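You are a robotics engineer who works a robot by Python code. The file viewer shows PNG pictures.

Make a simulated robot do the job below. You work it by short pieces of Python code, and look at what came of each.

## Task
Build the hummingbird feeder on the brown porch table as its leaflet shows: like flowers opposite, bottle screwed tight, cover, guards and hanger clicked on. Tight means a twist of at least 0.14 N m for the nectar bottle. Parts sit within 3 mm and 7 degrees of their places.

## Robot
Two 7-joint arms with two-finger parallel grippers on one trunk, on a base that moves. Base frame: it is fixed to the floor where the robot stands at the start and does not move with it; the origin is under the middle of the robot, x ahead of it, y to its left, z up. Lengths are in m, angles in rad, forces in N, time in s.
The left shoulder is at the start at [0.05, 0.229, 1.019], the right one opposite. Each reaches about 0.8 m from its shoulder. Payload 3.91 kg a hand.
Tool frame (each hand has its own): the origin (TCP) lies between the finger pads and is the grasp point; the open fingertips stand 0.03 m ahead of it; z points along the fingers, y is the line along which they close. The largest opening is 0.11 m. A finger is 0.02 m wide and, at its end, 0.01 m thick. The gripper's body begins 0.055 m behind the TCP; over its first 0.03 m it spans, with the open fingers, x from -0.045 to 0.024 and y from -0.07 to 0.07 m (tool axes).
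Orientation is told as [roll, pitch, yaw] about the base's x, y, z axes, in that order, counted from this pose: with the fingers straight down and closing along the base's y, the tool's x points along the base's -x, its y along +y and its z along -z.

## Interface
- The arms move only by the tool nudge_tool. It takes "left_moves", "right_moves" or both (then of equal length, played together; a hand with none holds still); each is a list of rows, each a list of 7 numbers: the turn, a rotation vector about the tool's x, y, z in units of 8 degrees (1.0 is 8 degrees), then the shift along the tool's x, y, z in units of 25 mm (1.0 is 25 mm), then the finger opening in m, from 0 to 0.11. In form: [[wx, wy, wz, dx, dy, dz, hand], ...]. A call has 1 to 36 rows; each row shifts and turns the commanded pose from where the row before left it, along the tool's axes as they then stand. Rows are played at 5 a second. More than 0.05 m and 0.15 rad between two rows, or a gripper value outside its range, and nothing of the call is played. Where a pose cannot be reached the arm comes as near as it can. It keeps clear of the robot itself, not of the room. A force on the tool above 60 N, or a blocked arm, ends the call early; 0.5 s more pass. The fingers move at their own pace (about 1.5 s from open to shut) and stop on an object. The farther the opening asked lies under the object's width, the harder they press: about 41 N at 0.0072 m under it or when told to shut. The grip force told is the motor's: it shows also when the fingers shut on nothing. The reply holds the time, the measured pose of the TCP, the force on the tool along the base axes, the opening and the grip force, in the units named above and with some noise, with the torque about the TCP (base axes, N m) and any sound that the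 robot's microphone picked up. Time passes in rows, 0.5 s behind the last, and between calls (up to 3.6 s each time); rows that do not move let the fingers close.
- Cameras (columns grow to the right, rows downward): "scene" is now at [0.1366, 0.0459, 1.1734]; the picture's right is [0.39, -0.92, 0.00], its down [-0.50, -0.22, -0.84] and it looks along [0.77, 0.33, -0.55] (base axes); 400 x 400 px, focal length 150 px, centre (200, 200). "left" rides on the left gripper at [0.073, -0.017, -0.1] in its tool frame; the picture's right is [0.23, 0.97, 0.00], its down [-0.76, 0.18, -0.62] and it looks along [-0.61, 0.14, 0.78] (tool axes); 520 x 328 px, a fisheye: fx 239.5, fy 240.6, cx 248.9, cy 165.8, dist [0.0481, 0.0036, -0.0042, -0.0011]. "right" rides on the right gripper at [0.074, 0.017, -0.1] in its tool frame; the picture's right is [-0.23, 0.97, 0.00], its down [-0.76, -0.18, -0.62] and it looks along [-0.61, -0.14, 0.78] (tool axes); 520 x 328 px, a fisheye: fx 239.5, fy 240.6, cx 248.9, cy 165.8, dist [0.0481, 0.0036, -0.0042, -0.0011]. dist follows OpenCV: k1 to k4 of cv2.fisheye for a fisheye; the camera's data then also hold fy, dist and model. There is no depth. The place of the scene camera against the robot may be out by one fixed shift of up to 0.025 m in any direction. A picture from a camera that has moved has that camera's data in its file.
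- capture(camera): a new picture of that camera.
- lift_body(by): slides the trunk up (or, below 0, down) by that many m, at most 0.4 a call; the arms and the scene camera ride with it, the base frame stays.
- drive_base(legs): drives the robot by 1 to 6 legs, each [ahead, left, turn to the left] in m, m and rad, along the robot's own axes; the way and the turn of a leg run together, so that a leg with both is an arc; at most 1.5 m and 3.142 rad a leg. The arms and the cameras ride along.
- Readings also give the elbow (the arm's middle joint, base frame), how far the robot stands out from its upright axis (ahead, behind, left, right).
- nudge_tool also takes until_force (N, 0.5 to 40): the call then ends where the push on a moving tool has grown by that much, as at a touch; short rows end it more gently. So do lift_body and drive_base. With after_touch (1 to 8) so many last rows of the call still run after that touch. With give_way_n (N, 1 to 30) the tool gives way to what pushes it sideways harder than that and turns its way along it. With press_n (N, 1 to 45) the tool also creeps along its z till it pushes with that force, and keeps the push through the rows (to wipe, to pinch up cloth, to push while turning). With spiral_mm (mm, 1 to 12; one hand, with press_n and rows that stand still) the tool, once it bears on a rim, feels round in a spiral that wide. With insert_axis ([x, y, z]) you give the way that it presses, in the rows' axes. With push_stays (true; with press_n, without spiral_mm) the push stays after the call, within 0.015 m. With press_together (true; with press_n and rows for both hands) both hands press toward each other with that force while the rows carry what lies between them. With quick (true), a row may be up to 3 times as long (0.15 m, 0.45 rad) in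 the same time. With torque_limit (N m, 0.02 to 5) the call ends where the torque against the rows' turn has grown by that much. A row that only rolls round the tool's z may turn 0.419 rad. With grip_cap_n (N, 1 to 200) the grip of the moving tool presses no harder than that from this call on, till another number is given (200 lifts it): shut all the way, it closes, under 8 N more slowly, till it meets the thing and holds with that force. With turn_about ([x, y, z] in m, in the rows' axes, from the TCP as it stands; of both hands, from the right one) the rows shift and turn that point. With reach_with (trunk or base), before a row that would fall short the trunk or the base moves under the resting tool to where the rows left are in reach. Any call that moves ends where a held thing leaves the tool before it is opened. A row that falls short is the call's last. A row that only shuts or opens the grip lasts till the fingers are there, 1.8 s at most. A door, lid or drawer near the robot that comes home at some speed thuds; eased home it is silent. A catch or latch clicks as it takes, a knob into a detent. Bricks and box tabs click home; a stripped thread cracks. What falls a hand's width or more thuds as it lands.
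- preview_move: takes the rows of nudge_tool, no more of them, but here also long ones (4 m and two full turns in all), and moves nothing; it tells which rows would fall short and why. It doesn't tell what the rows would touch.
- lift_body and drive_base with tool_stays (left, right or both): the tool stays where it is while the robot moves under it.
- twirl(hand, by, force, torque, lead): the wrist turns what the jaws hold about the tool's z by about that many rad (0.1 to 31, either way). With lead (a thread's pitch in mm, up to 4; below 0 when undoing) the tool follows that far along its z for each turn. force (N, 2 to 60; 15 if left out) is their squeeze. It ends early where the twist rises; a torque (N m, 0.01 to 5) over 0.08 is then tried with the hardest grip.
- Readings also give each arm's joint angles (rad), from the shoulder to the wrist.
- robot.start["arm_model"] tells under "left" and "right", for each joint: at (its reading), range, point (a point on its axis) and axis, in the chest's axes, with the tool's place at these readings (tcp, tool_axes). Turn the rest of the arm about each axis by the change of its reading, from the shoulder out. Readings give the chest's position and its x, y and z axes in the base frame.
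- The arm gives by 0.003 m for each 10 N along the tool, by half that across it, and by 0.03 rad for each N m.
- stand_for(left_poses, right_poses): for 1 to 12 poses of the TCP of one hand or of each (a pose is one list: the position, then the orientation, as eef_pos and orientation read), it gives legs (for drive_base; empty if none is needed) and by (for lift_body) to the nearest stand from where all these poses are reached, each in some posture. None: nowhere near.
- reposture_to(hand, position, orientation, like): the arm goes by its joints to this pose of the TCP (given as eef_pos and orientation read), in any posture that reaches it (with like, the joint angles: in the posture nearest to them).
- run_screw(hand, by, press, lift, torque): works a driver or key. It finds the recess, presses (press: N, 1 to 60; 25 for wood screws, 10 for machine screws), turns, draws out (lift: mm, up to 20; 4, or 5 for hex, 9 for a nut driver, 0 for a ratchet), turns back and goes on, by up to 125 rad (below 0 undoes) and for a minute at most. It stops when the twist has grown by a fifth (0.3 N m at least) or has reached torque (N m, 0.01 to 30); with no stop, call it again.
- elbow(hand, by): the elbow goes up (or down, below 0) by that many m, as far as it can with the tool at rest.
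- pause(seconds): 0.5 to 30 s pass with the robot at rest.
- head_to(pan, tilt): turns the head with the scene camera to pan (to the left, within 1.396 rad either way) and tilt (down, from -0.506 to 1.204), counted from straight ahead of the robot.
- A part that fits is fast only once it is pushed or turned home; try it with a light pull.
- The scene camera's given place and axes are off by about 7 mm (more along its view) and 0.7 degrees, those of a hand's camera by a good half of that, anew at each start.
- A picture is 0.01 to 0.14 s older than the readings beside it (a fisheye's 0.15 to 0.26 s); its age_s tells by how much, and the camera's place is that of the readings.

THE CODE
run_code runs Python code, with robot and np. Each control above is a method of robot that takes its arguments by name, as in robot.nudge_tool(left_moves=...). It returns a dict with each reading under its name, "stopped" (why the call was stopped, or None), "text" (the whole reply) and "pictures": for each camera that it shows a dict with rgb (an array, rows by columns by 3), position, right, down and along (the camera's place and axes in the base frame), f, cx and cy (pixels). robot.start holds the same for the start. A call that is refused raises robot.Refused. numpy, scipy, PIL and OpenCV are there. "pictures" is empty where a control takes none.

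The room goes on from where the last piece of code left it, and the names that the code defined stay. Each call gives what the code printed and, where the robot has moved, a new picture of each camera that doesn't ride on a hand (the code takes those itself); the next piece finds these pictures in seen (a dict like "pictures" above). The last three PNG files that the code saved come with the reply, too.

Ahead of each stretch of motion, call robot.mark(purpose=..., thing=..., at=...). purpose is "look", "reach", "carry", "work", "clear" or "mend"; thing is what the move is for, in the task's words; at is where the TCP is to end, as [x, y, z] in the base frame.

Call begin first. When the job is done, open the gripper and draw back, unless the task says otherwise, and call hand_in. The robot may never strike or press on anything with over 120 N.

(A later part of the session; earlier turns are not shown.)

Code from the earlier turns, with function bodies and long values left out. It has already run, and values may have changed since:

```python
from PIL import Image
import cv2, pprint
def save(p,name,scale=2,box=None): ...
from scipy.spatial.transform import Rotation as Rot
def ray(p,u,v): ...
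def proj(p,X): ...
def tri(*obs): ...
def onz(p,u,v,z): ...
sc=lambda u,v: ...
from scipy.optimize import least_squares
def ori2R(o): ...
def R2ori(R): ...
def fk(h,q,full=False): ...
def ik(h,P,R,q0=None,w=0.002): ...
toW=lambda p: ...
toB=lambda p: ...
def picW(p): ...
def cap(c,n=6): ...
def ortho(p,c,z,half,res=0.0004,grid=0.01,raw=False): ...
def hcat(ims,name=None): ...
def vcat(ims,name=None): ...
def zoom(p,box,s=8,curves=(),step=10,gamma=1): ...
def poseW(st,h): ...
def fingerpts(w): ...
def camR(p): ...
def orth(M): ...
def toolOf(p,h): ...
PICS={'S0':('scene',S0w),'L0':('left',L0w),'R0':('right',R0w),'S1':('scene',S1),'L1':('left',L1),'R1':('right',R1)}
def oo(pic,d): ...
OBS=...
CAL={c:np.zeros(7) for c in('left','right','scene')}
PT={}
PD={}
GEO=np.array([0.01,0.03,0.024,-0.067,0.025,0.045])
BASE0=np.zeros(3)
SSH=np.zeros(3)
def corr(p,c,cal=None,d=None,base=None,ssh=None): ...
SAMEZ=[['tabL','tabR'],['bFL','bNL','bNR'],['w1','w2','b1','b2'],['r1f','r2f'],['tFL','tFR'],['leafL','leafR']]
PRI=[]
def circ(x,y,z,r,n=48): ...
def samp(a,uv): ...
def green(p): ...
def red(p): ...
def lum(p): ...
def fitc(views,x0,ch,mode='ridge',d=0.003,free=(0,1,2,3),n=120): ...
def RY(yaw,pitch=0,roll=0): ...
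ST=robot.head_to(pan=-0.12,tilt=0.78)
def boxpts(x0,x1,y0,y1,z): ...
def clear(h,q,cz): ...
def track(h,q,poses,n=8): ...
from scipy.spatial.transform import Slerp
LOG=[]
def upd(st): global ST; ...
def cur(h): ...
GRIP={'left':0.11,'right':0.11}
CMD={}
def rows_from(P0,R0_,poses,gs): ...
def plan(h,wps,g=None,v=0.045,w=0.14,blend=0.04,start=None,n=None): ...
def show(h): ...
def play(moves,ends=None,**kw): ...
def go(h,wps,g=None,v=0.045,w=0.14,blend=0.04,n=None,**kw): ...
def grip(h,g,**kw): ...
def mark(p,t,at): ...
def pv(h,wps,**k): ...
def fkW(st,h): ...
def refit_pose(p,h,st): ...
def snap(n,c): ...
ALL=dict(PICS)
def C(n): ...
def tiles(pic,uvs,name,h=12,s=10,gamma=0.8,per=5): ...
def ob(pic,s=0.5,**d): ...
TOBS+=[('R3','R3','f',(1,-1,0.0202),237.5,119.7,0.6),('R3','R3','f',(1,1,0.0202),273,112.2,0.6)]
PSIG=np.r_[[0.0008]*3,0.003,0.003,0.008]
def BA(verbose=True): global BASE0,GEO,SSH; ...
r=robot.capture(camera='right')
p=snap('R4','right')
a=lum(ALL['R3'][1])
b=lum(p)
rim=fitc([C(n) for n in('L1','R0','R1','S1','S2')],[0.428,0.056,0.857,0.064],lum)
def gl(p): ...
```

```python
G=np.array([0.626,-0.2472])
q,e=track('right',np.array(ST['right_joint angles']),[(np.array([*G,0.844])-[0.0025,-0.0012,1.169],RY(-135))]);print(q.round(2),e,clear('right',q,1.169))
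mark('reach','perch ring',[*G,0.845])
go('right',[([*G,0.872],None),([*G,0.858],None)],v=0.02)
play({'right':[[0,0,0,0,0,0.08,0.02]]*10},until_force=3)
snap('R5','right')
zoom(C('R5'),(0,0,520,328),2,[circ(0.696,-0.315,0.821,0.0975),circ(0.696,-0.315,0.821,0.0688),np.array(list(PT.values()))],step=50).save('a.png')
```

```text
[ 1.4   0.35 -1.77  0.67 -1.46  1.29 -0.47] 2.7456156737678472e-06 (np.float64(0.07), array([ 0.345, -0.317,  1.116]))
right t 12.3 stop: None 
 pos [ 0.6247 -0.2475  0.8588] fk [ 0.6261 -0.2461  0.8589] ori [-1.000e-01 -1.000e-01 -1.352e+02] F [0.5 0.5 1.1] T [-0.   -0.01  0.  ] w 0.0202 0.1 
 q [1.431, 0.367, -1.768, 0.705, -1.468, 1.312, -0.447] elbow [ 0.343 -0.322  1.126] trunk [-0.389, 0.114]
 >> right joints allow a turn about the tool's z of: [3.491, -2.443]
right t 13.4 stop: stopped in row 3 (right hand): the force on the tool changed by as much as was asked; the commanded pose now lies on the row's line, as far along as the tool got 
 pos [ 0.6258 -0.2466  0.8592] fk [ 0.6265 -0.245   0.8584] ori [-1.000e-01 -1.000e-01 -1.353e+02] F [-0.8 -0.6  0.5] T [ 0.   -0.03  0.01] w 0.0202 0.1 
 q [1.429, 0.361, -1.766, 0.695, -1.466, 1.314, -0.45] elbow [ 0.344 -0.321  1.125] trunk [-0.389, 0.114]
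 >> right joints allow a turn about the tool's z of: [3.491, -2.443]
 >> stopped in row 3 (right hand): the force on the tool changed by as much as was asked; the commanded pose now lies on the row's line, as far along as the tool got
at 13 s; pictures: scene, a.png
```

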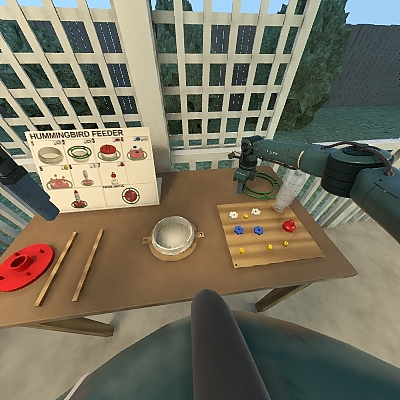

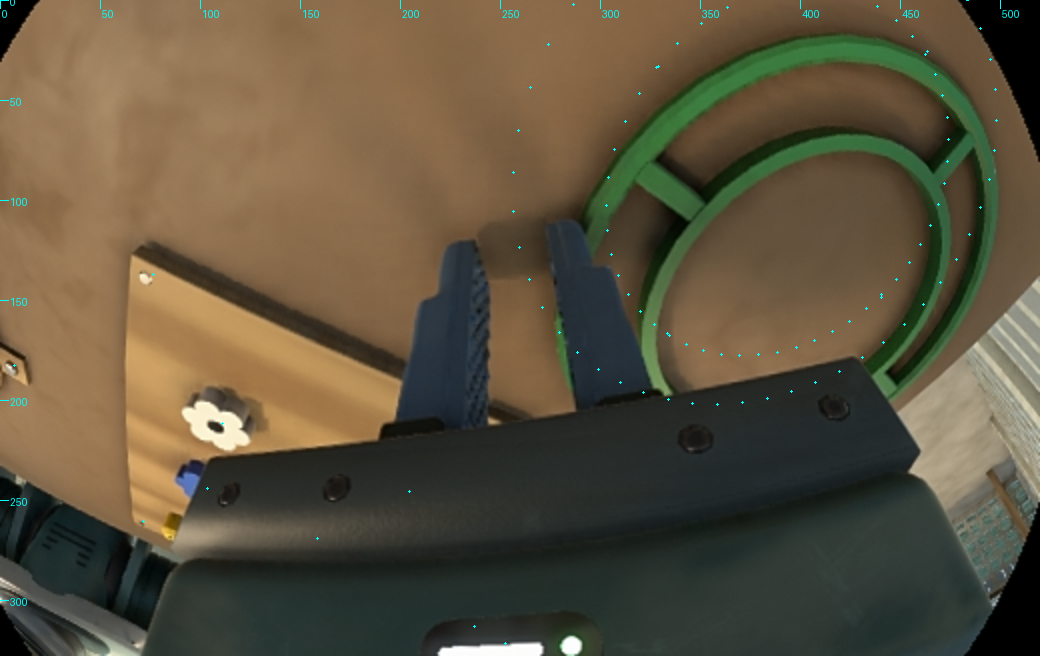

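```python
snap('S5','scene');snap('L5','left');snap('R6','right')
hcat([zoom(C('S3'),(210,140,310,230),7,step=10),zoom(C('S5'),(210,140,310,230),7,step=10)],'a.png')
zoom(C('R6'),(200,60,380,220),6,step=10,gamma=0.7).save('b.png')
hcat([ortho(C(n),(0.62,-0.28),0.8255,(0.2,0.18),0.0005,0.02) for n in('R6','L5')],'c.png')
print(LOG[-2]['text'])
```

```text
t: 12.3
left_eef_pos: [0.5356, 0.6132, 1.1336]
left_orientation: [0.0, 0.001, 0.27]
left_ft_force: [0.3, 0.0, 0.8]
left_torque: [-0.03, -0.01, 0.0]
left_gripper_width: 0.1098
left_gripper_force: 0.1
left_joint angles: [-0.239, 2.098, 0.634, 2.213, -0.956, 1.524, -2.283]
left_elbow: [0.2748, 0.7662, 1.3269]
right_eef_pos: [0.9711, 0.1951, 0.8588]
right_orientation: [-0.002, -0.001, -2.089]
right_ft_force: [0.4, 0.6, 1.1]
right_torque: [0.0, -0.01, 0.0]
right_gripper_width: 0.0202
right_gripper_force: 0.1
right_joint angles: [1.431, 0.367, -1.768, 0.705, -1.468, 1.312, -0.447]
right_elbow: [0.7192, 0.0476, 1.126]
right joints allow a turn about the tool's z of: [3.491, -2.443]
trunk travel left (down, up): [-0.389, 0.114]
robot x, y, heading: [0.3027, 0.2677, 0.27]
stands out: [0.714, 0.295, 0.564, 0.385]
chest position: [0.305, 0.2661, 1.1696]
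chest axes: [[0.9641, 0.2654, 0.0], [-0.2654, 0.9641, 0.0], [-0.0001, 0.0, 1.0]]
head pan, tilt: [-0.12, 0.78]
at 13 s; pictures: a.png, b.png, c.png
```

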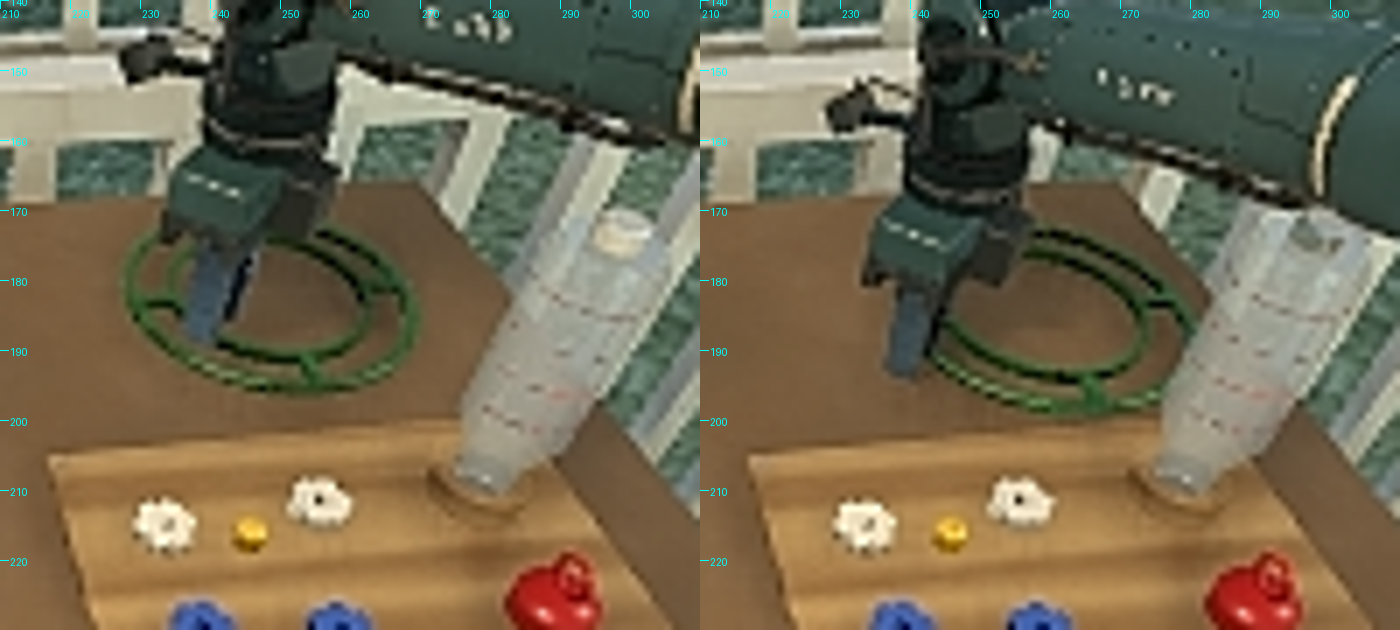

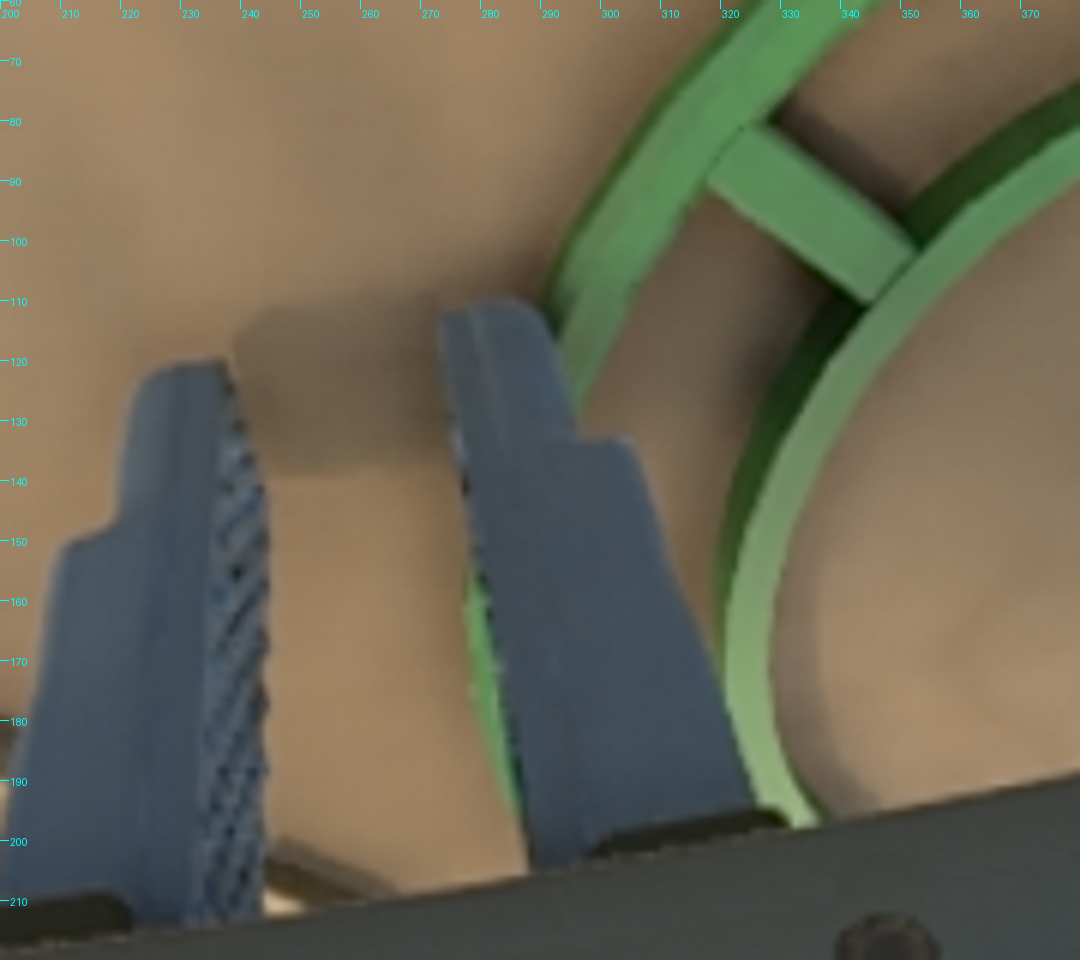

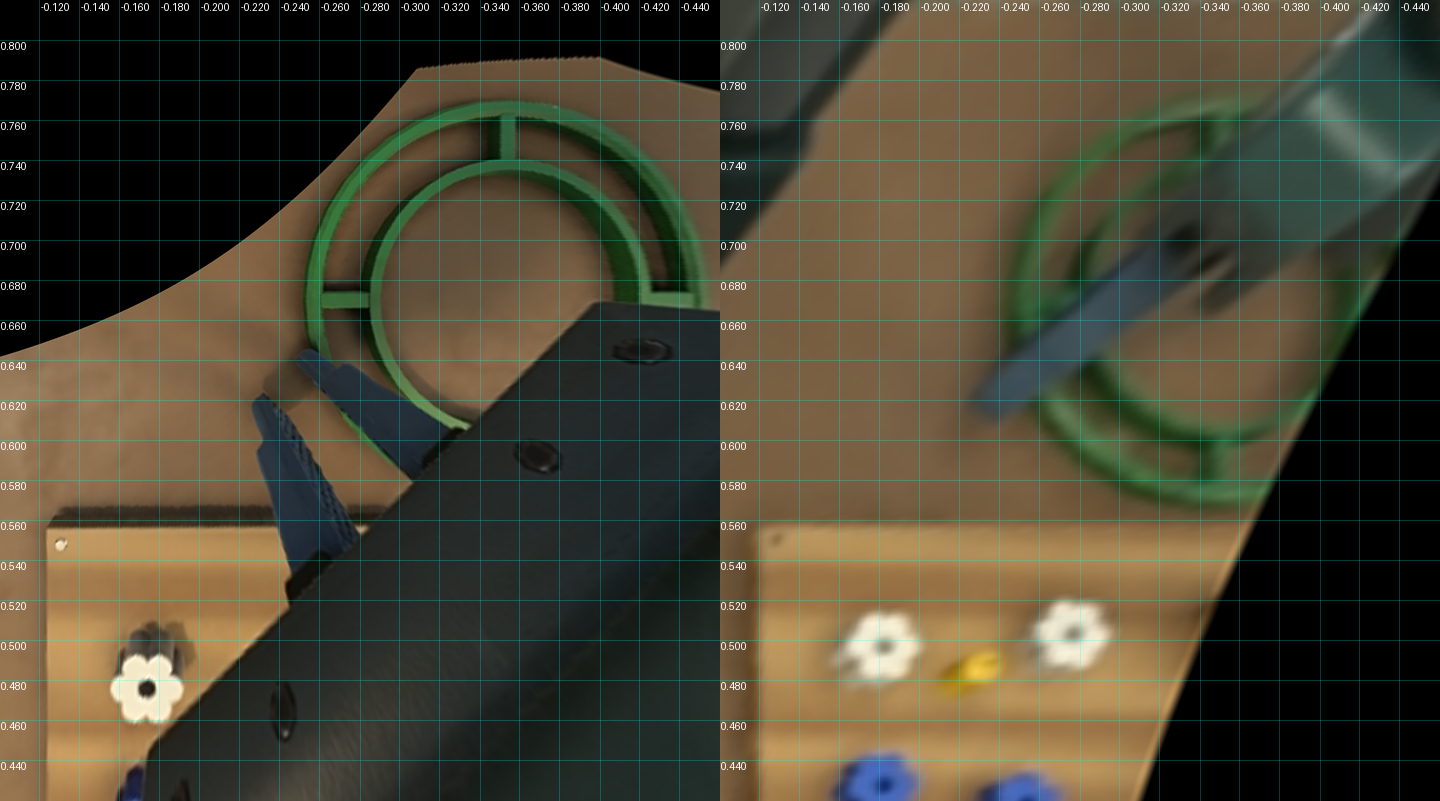

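```python
tiles('R6',[(72,139),(5+7,184),(107,213),(70,262),(351,108),(465,90),(439,187)],'a.png')
zoom(C('L5'),(0,80,160,280),5,step=10,gamma=0.7).save('b.png')
tiles('S5',[proj(C('S5'),PT[n]) for n in('tabL','tabR','bNL','bNR','w1','w2','b1','b2')],'c.png',h=8,s=15)
```

```text
at 13 s; pictures: a.png, b.png, c.png
```

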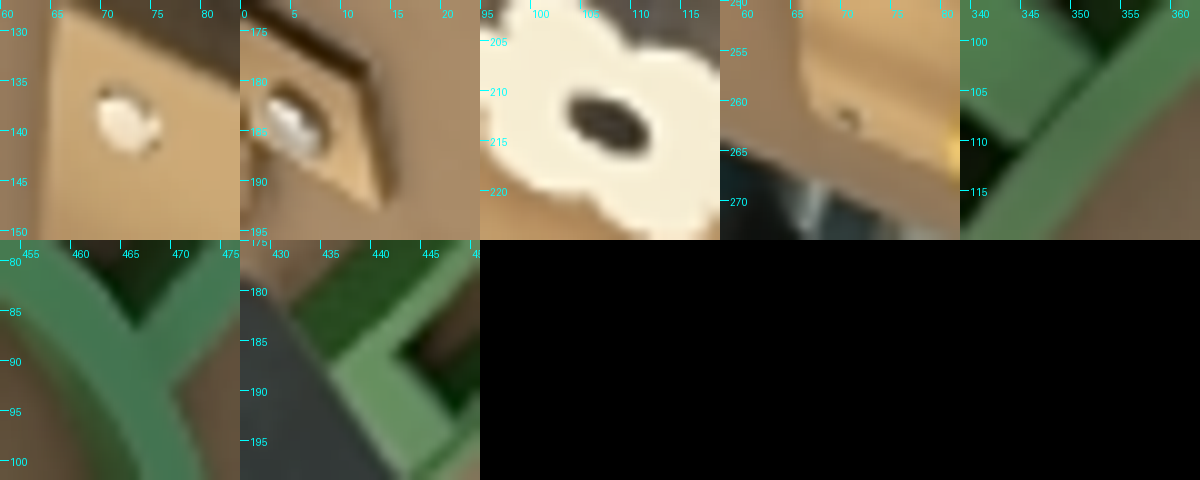

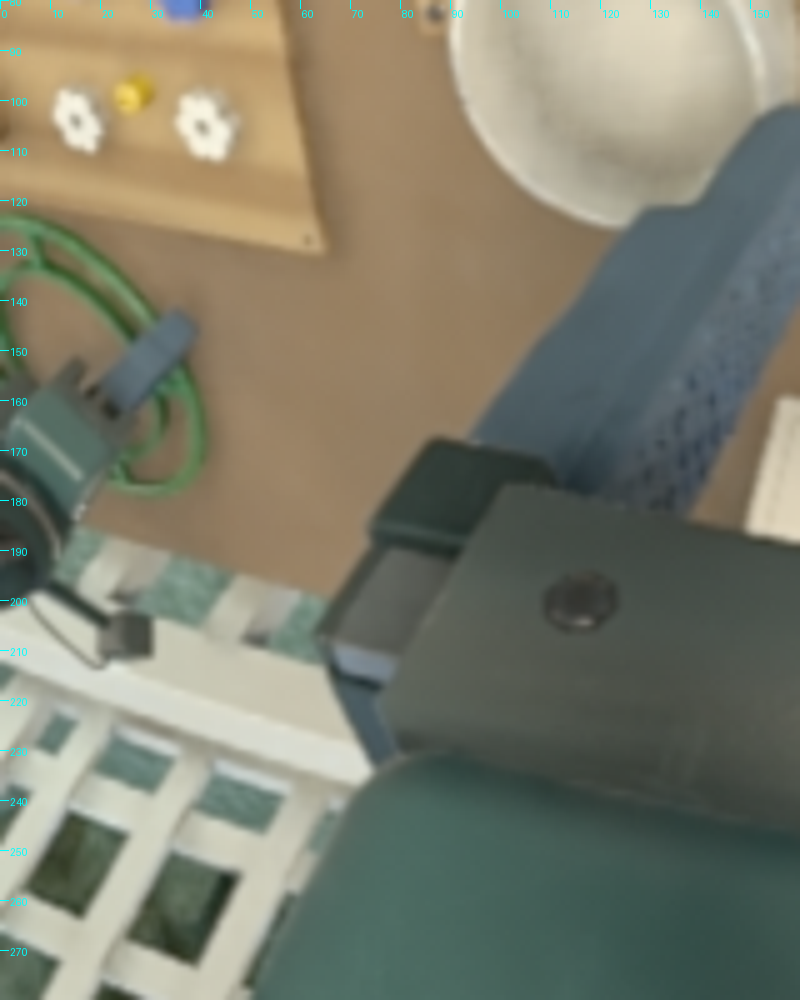

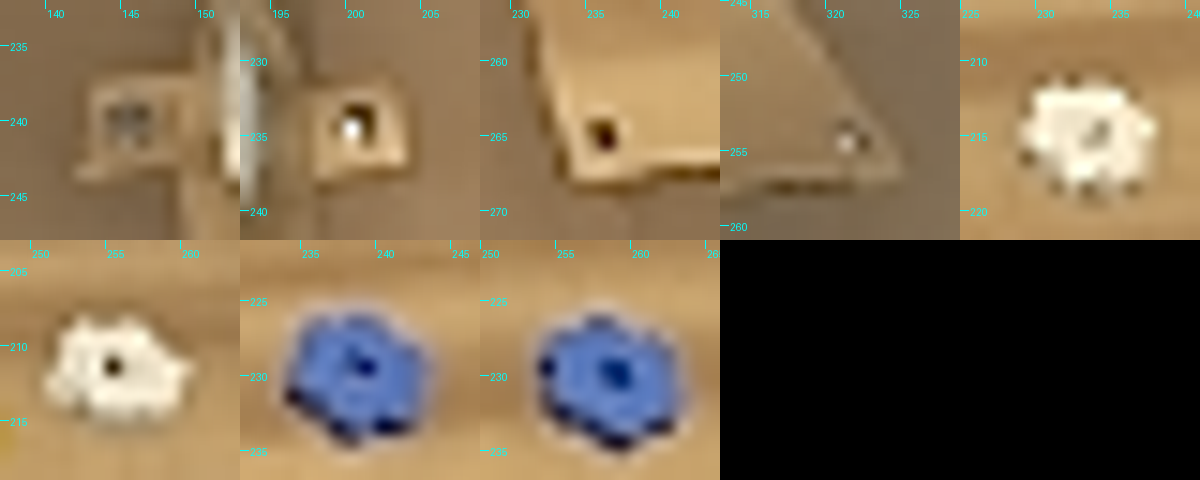

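```python
OBS[:]=[o for o in OBS if o[0]!='R3'];TOBS[:]=[(('R6','R6')+t[2:]) if t[0]=='R3' else t for t in TOBS]
PICS.pop('R3');PICS.pop('S3');PD.pop('R3');PD.pop('S3')
ob('R6',0.4,bFL=(72.8,139),tabR=(5.6,184.3),w1=(107.8,213.4),bNL=(70.8,261.8))
ob('R6',0.8,nL=(351.3,108.3),nF=(466.5,91.5),nR=(437.8,187.8))
ob('S5',0.5,tabL=(145.6,240),tabR=(200.7,234.1),bNL=(236.2,265),bNR=(321.7,254.3),w1=(234,214.7),w2=(255.5,211.3),b1=(239.1,229.4),b2=(259,229.8),nN=(265,193.3),nR=(272.9,182.3))
SAMEZ[-1]=['sL','sN','sR','sF','nL','nF','nR','nN']
PSIG=np.r_[[0.0007]*3,0.002,0.002,0.003]
BA()
rim=fitc([C(n) for n in('L1','R0','R1','S1','S2')],[0.428,0.056,0.857,0.064],lum);print('rim',rim)
```

```text
S1 f (1, 1, 0.11) [ 3.  -0.4]
R6 f (1, 1, 0.0202) [-1.4  0.5]
cost 25.959790337906643 318 22
left [-0.2  0.2 -6.7 -2.2 -3.4  0.7 -1.3] [0.3 0.6 0.8 2.7 2.2 1.8 1.9]
right [-6.6  0.8  1.9  1.2  8.9 -5.8  2.1] [0.2 0.6 0.8 2.9 1.9 1.7 2. ]
scene [ -2.8  -1.6   4.7 -11.9   6.3  -0.4  -0.6] [3.4 5.1 4.6 3.  2.8 2.3 2.6]
[ 0.0094  0.0301  0.022  -0.0621  0.025   0.0455] [-0.0005 -0.0001 -0.0002] [ 0.0004  0.0144 -0.0103]
b1 [ 0.4222 -0.1753  0.8339] [1.1 1.  1.3]
b2 [ 0.4123 -0.2449  0.8339] [1.2 1.2 1.3]
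bFL [ 0.5487 -0.1306  0.8256] [1.  0.7 1.2]
bNL [ 0.3057 -0.1306  0.8255] [1.  0.9 1.3]
bNR [ 0.3059 -0.4141  0.8256] [1.5 1.3 1.3]
leafL [0.5945 0.5387 0.8212] [2.5 3.  2.5]
leafR [0.5927 0.1159 0.8212] [2.  1.2 2.5]
nF [ 0.7396 -0.3554  0.8243] [1.5 2.8 2.5]
nL [ 0.6703 -0.2877  0.8243] [0.9 1.7 2.5]
nN [ 0.6016 -0.3553  0.8243] [4.  3.6 2.5]
nR [ 0.67   -0.4254  0.8243] [1.2 3.4 2.4]
r1f [0.4863 0.4018 0.8298] [1.8 1.9 2.3]
r2f [0.4852 0.3115 0.8298] [1.7 1.5 2.3]
sF [ 0.7626 -0.3081  0.8243] [3.6 2.7 2.5]
sL [ 0.6933 -0.2389  0.8243] [2.9 2.1 2.5]
sN [ 0.6235 -0.3099  0.8243] [5.4 4.  2.5]
sR [ 0.6914 -0.3863  0.8243] [6.4 4.8 2.5]
tFL [0.2376 0.6083 0.8149] [1.7 2.9 2. ]
tFR [ 0.2403 -0.4909  0.8149] [1.8 1.9 2. ]
tabL [0.4261 0.153  0.8229] [1.1 1.  1.3]
tabR [ 0.4268 -0.0389  0.8229] [1.  0.8 1.2]
w1 [ 0.4897 -0.1752  0.8339] [1.  0.7 1.2]
w2 [ 0.4957 -0.2674  0.834 ] [1.3 1.2 1.3]
S0 [-0.1 -0.1  0.2  0.1 -0.5 -0.3]
L0 [ 0.2  0.   0.2 -0.6 -1.4  0.4]
R0 [-0.2  0.  -0.1  0.1  0.9  0.6]
S1 [ 0.   0.1 -0.  -0.2  0.1 -0.7]
L1 [-0.2 -0.3 -0.2  0.   0.6 -1.6]
R1 [-0.1  0.4 -0.1  1.6  0.1  0.7]
S2 [ 0.   0.1 -0.1  0.1 -0.  -0.5]
R6 [ 0.2 -0.1  0.2 -0.4  0.  -0.3]
S5 [ 0.  -0.  -0.1  0.   0.6  1.3]
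rim [0.4273 0.0573 0.8586 0.0628]
at 13 s; pictures: none, as the robot has not moved
```

```python
print(tri((C('R1'),52.3,165.5),(C('S3'),299.2,172.2),(C('S0'),269.9,140.5)))
hcat([zoom(C('S2'),(275,110,350,200),10,step=10)],'a.png')
BOT=np.array([0.496,-0.364])
for z in(0.824,0.826):
    print(fitc([C('R6')],[0.67,-0.356,z,0.069],gl,d=0.005,free=(0,1,3)),fitc([C('R6')],[0.67,-0.356,z,0.097],gl,d=0.006,free=(0,1,3)))
RC=np.array([0.670,-0.3555])
print(clear('right',ST['right_joint angles'],1.169))
for ph in(108,112,116,125,135):
    G=RC+0.097*np.array([np.cos(np.radians(ph)),np.sin(np.radians(ph))])
    q,e=track('right',np.array(ST['right_joint angles']),[(np.array([*G,0.847])-[0.0025,-0.0012,1.169],RY(ph-270))]);print(ph,G,q.round(2),round(e,4),clear('right',q,1.169))
def armpts(st,h):
    P,R,pts=fk(h,st[h+'_joint angles'],True);pts=np.array(pts)+(fkW(st,h)[0]-P);t=np.linspace(0,1,12)[:,None]
    return np.concatenate([pts[i]+(pts[j]-pts[i])*t for i,j in((1,3),(3,4),(4,5))])
A=armpts(ST,'right')
zoom(C('S5'),(220,110,400,220),6,[A,A-[0,0,0.04],A+[0,0,0.04]]).save('b.png')
```

```text
(array([ 0.4961, -0.3615,  1.0134]), [0.0008, 0.001, 0.0017])
[ 0.6701 -0.3567  0.824   0.0688] [ 0.6686 -0.3555  0.824   0.0985]
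[ 0.6704 -0.3543  0.826   0.0678] [ 0.6688 -0.3532  0.826   0.097 ]
(np.float64(0.083), array([ 0.345, -0.32 ,  1.123]))
108 [ 0.64002535 -0.26324752] [ 1.39  0.28 -1.76  0.46 -1.44  1.31 -0.13] 0.0 (np.float64(0.075), array([ 0.35 , -0.295,  1.111]))
112 [ 0.63366316 -0.26556317] [ 1.4   0.33 -1.76  0.56 -1.45  1.3  -0.15] 0.0 (np.float64(0.071), array([ 0.346, -0.312,  1.114]))
116 [ 0.627478   -0.26831698] [ 1.41  0.38 -1.77  0.65 -1.46  1.29 -0.19] 0.0 (np.float64(0.067), array([ 0.343, -0.325,  1.117]))
125 [ 0.61436309 -0.27604225] [ 1.42  0.46 -1.78  0.78 -1.47  1.28 -0.28] 0.0 (np.float64(0.061), array([ 0.335, -0.348,  1.121]))
135 [ 0.60141064 -0.28691064] [ 1.43  0.53 -1.78  0.89 -1.49  1.27 -0.42] 0.0 (np.float64(0.054), array([ 0.326, -0.369,  1.125]))
at 13 s; pictures: a.png, b.png
```

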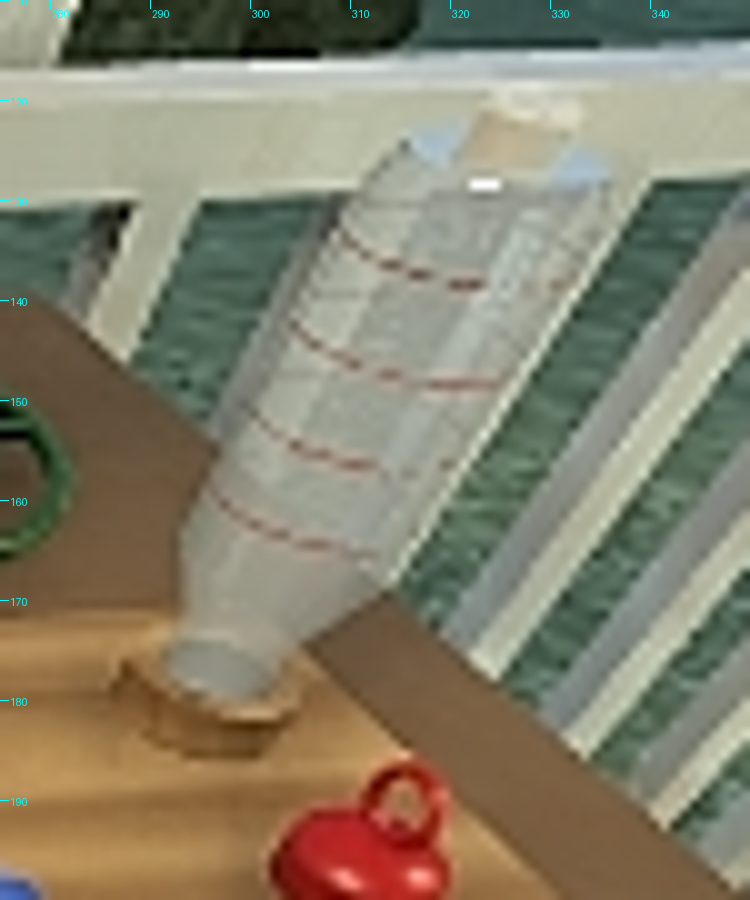

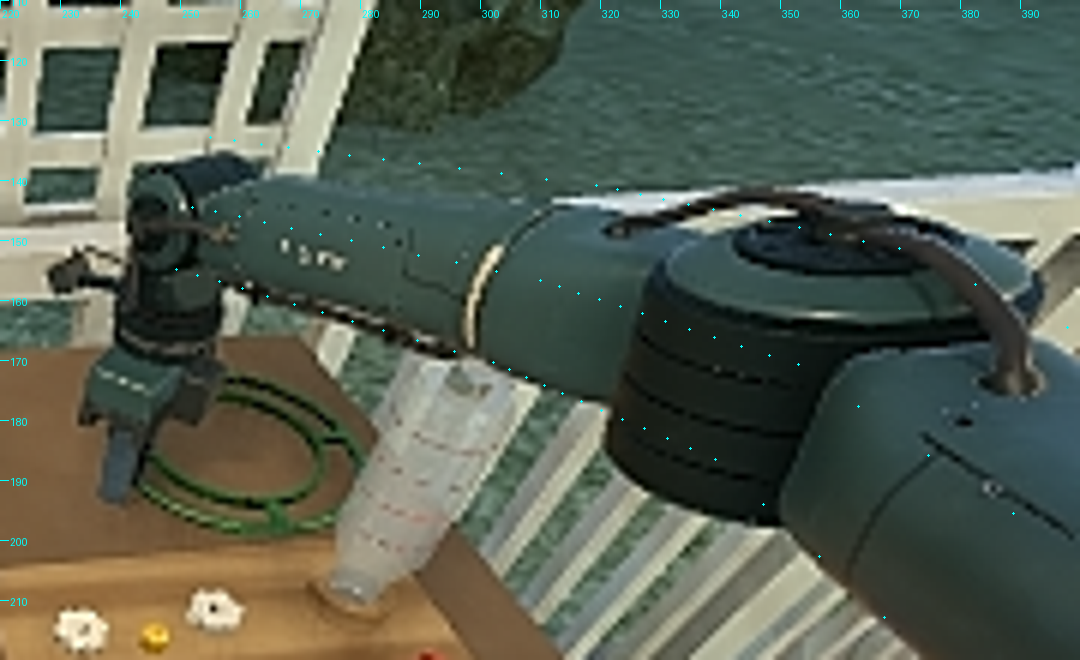

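```python
import inspect
def plan(h,wps,g=None,v=0.045,w=0.14,blend=0.04,start=None,n=None):
    P0,R0_=start or CMD.get(h) or (fkW(ST,h)[0],cur(h)[1])
    Ps=[P0]+[np.array(p,float) for p,_ in wps];Rs=[R0_]
    for _,r in wps:Rs.append(Rs[-1] if r is None else r)
    Ps=np.array(Ps);K=len(Ps);sl=Slerp(np.arange(K),Rot.from_matrix(Rs));Ls=np.linalg.norm(np.diff(Ps,axis=0),axis=1)+1e-9
    A=np.c_[Ps,np.arange(K)];pts=[A[0]]
    def line(b):
        a=pts[-1]
        for t in np.linspace(0,1,30)[1:]:pts.append(a+(b-a)*t)
    for i in range(1,K-1):
        a=A[i]+(A[i-1]-A[i])*min(0.5,blend/Ls[i-1]);b=A[i]+(A[i+1]-A[i])*min(0.5,blend/Ls[i]);line(a)
        for t in np.linspace(0,1,20)[1:]:pts.append((1-t)**2*a+2*t*(1-t)*A[i]+t*t*b)
    line(A[-1]);pts=np.array(pts);pts[:,3]=np.clip(pts[:,3],0,K-1);rr=sl(pts[:,3])
    c=np.r_[0,np.cumsum(np.maximum(np.linalg.norm(np.diff(pts[:,:3],axis=0),axis=1)/v,(rr[:-1].inv()*rr[1:]).magnitude()/w)+1e-9)]
    def prof(N):k=np.arange(N);return np.minimum(np.interp(k,[0,1,2],[.35,.7,1]),np.interp(N-1-k,[0,1,2,3],[.04,.25,.62,1]))
    N=3
    while prof(N).sum()<c[-1]:N+=1
    N=max(N,n or 0);s=np.cumsum(prof(N));s=s/s[-1]*c[-1]
    X=np.stack([np.interp(s,c,pts[:,i]) for i in range(4)],1);poses=[(x[:3],sl(x[3]).as_matrix()) for x in X]
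    return rows_from(P0,R0_,poses,[GRIP[h] if g is None else g]*N),poses[-1]
G=np.array([0.6266,-0.2678]);P=fkW(ST,'right')[0]
mark('mend','perch ring',[*G,0.847])
go('right',[(P+[0,0,0.01],None),([*G,0.866],RY(-154))],v=0.02)
snap('R7','right')
P,R=fkW(ST,'right')
print(fitc([C('R7')],[0.67,-0.356,0.825,0.069],gl,d=0.005,free=(0,1,3)))
tip=np.concatenate([boxpts(-0.01,0.01,s*0.01,s*0.02,0) for s in(-1,1)])@R.T+[P[0],P[1],0.824]
zoom(C('R7'),(150,0,520,230),3,[circ(0.6695,-0.355,0.825,0.0975),tip],step=50).save('a.png')
```

```text
right t 14.9 stop: None 
 pos [ 0.6263 -0.2718  0.8661] fk [ 0.6264 -0.2713  0.8661] ori [ 0.000e+00 -1.000e-01 -1.539e+02] F [ 0.4  0.2 -0.1] T [ 0.03  0.01 -0.02] w 0.0202 0.0 
 q [1.442, 0.408, -1.765, 0.7, -1.459, 1.325, -0.166] elbow [ 0.342 -0.335  1.129] trunk [-0.389, 0.114]
 >> right joints allow a turn about the tool's z of: [3.142, -2.793]
[ 0.6704 -0.3583  0.825   0.0684]
at 15 s; pictures: scene, a.png
```

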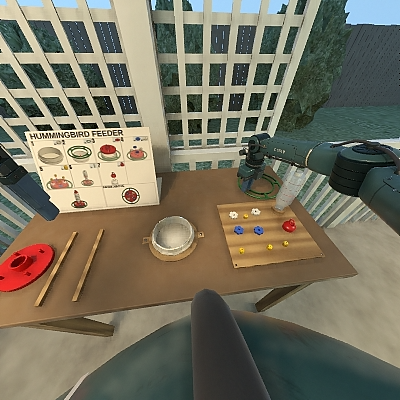

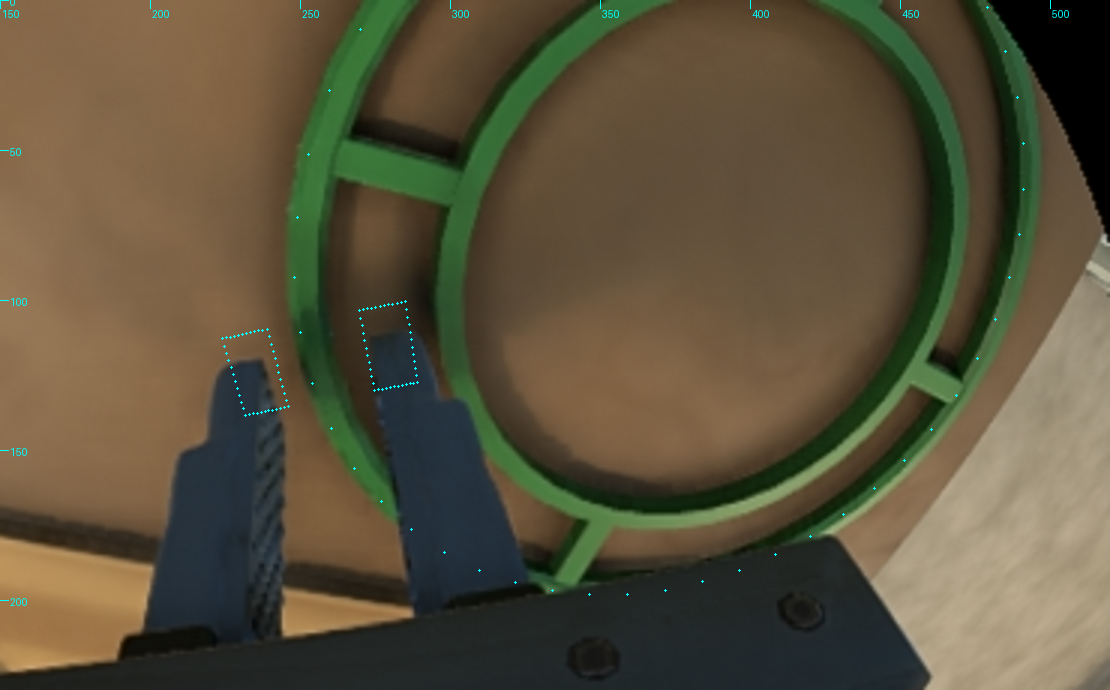

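```python
mark('reach','perch ring',[0.6264,-0.2713,0.847])
play({'right':[[0,0,0,0,0,0.18,0.02]]*3+[[0,0,0,0,0,0.08,0.02]]*6},until_force=3)
snap('R8','right')
zoom(C('R8'),(150,0,520,230),3,[circ(0.670,-0.357,0.825,0.0975)],step=50).save('a.png')
```

```text
right t 16.6 stop: stopped in row 6 (right hand): the force on the tool changed by as much as was asked; the commanded pose now lies on the row's line, as far along as the tool got 
 pos [ 0.6262 -0.2697  0.8503] fk [ 0.6268 -0.2705  0.8497] ori [ 0.000e+00 -1.000e-01 -1.539e+02] F [-0.3  0.9  1.7] T [ 0.01 -0.01  0.01] w 0.0202 0.0 
 q [1.41, 0.384, -1.763, 0.654, -1.461, 1.302, -0.188] elbow [ 0.34  -0.329  1.117] trunk [-0.389, 0.114]
 >> right joints allow a turn about the tool's z of: [3.142, -2.793]
 >> stopped in row 6 (right hand): the force on the tool changed by as much as was asked; the commanded pose now lies on the row's line, as far along as the tool got
at 17 s; pictures: scene, a.png
```

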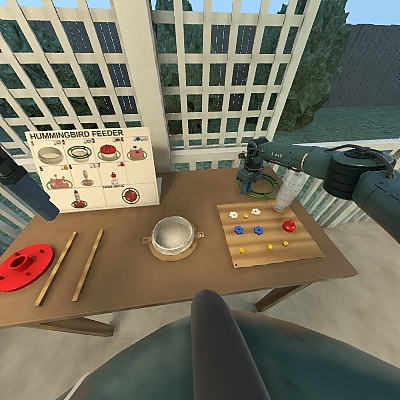

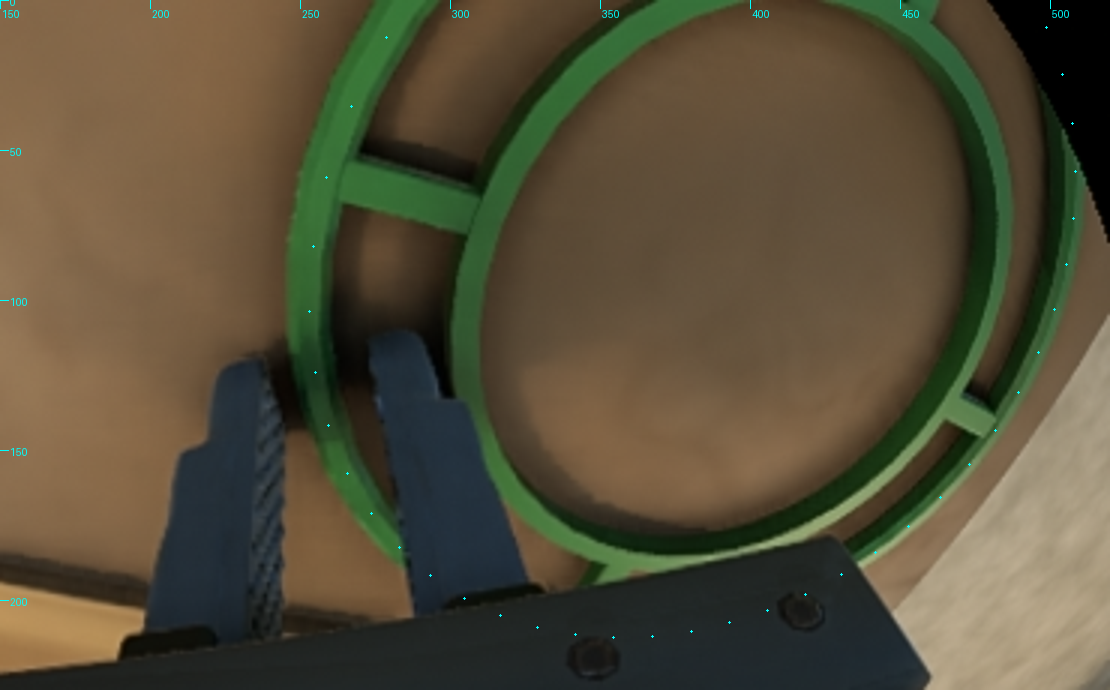

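```python
play({'right':[[0,0,0,0,0,-0.03,0.0],[0,0,0,0,0,0,0.0],[0,0,0,0,0,0,0.0]]})
snap('R9','right')
P=fkW(ST,'right')[0]
mark('carry','perch ring',P+[0,0.01,0.05])
go('right',[(P+[0,0,0.02],None),(P+[0,0.015,0.05],None)],v=0.02)
snap('R10','right');snap('S10','scene')
vcat([zoom(C(n),(150,0,520,210),3,step=50) for n in('R9','R10')],'a.png')
```

```text
right t 17.8 stop: None 
 pos [ 0.6261 -0.2697  0.8504] fk [ 0.6268 -0.2705  0.8497] ori [ 0.000e+00 -1.000e-01 -1.539e+02] F [0.4 0.7 0.5] T [-0.02  0.01  0.  ] w 0.0056 41.0 
 q [1.41, 0.384, -1.763, 0.654, -1.461, 1.302, -0.188] elbow [ 0.34  -0.329  1.117] trunk [-0.389, 0.114]
 >> right joints allow a turn about the tool's z of: [3.142, -2.793]
right t 19.3 stop: None 
 pos [ 0.6268 -0.2547  0.9008] fk [ 0.6272 -0.2549  0.9015] ori [-1.000e-01 -1.000e-01 -1.539e+02] F [ 0.8 -0.8 -0.6] T [0.04 0.04 0.  ] w 0.0056 41.0 
 q [1.504, 0.414, -1.754, 0.766, -1.459, 1.382, -0.11] elbow [ 0.341 -0.339  1.145] trunk [-0.389, 0.114]
 >> right joints allow a turn about the tool's z of: [3.142, -2.793]
at 19 s; pictures: scene, a.png
```

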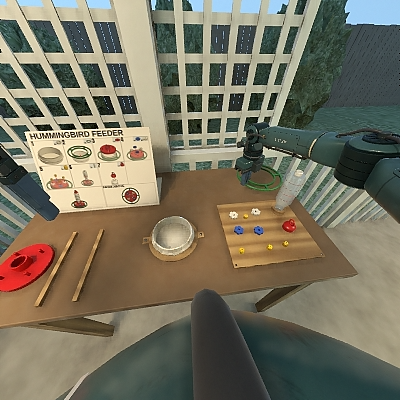

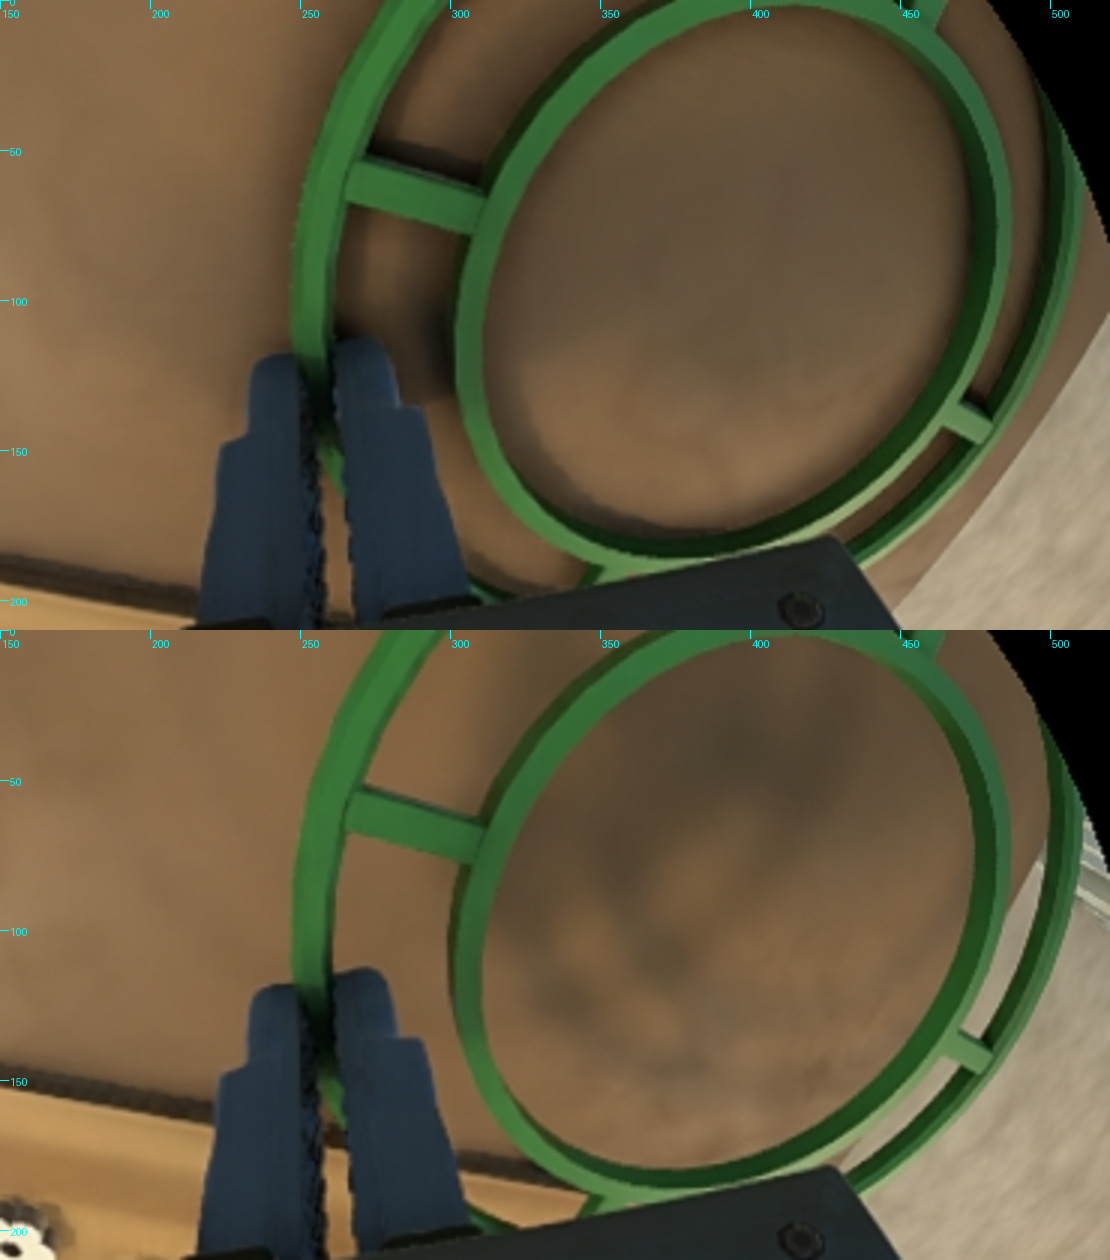

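```python
PRI[:]=[('tFL',2,0.8195,0.001),('tFR',2,0.8195,0.001),('nL',2,0.8287,0.001)]
BA(['tabL','tabR','nL','w1','w2','b1','b2','bFL'])
rim=fitc([C(n) for n in('L1','R0','R1','S1','S2')],[0.428,0.056,0.86,0.064],lum);print('rim',rim)
def TC(n):
    c,p=ALL[n];q=corr(p,c);P,R=toolOf(p,c);q['position']=R.T@(q['position']-P)
    for k in('right','down','along'):q[k]=R.T@q[k]
    return q
rt=fitc([TC('R10')],[0,0.097,0.0215,0.068],gl,d=0.005,free=(0,1,3));print(rt)
ortho(TC('R10'),(0,0.097),0.0215,0.085,0.0002,0.01).save('b.png')
R=RY(-64);T=np.array([rim[0],rim[1],0.912])-R@[rt[0],rt[1],0];print(T)
wp=[([0.565,-0.125,0.925],RY(-132)),(T,R)]
pv('right',wp)
mark('carry','perch ring',T)
go('right',wp,blend=0.1)
snap('R11','right');snap('L11','left');snap('S11','scene')
zoom(C('R11'),(0,0,520,328),2,[circ(*rim),np.array(list(PT.values()))],step=50).save('a.png')
zoom(C('L11'),(0,0,260,170),4,[circ(*rim),np.array(list(PT.values()))],step=50).save('c.png')
```

```text
S1 f (1, 1, 0.11) [ 3.1 -0.2]
R6 f (1, -1, 0.0202) [ 1.1 -0.5]
R6 f (1, 1, 0.0202) [-1.4  0.4]
cost 29.199605054310634 321 7
left [-0.1  0.6 -7.4 -2.8 -3.9  0.3 -1.5] [0.3 0.6 0.8 2.7 2.2 1.8 1.9]
right [-6.6  1.2  1.2  0.5  8.9 -5.8  1.3] [0.2 0.6 0.8 2.8 1.9 1.7 1.9]
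scene [ -2.9  -1.3   4.6 -10.5   6.2  -1.   -0.9] [3.4 5.1 4.6 2.9 2.8 2.3 2.7]
[ 0.0094  0.0294  0.0221 -0.063   0.0249  0.0455] [ 0.0004  0.0001 -0.0001] [ 0.0007  0.0144 -0.0092]
b1 [ 0.4223 -0.1752  0.8357] [1.1 1.  1.1]
b2 [ 0.4125 -0.2447  0.8357] [1.2 1.2 1.1]
bFL [ 0.5489 -0.1306  0.8274] [1.  0.7 1.1]
nL [ 0.6703 -0.286   0.8282] [0.9 1.2 1. ]
tabL [0.4261 0.1528 0.8246] [1.1 1.  1.1]
tabR [ 0.4269 -0.0388  0.8246] [1.  0.8 1.1]
w1 [ 0.4899 -0.175   0.8357] [1.  0.7 1. ]
w2 [ 0.4958 -0.2672  0.8357] [1.3 1.2 1.1]
S0 [-0.1 -0.1  0.2  0.1 -0.6 -0.6]
L0 [ 0.3  0.   0.3 -0.6 -1.6  0.2]
R0 [-0.2  0.1 -0.2  0.1  0.9  1.1]
S1 [ 0.   0.  -0.  -0.3  0.2 -0.8]
L1 [-0.1 -0.4 -0.1 -0.2  0.6 -1.1]
R1 [0.  0.4 0.2 1.4 0.  0.8]
S2 [ 0.   0.1 -0.   0.1 -0.2 -0.6]
R6 [-0.  -0.1  0.6 -0.6  0.4 -0.8]
S5 [ 0.  -0.  -0.2  0.1  0.8  1.8]
rim [0.4273 0.0572 0.8603 0.0627]
[0.0021 0.0958 0.0215 0.0665]
[0.34211611 0.01331658 0.912     ]
every row is in reach
right t 22.8 stop: None 
 pos [0.3395 0.0116 0.9116] fk [0.3406 0.0128 0.9102] ori [  0.3   0.1 -64. ] F [-1.  -0.1 -0.8] T [-0.04  0.01  0.03] w 0.0056 41.3 
 q [1.571, 0.227, -1.796, 1.922, -1.653, 1.356, -0.321] elbow [ 0.357 -0.281  1.166] trunk [-0.389, 0.114]
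 >> right joints allow a turn about the tool's z of: [3.316, -2.618]
at 23 s; pictures: scene, b.png, a.png, c.png
```

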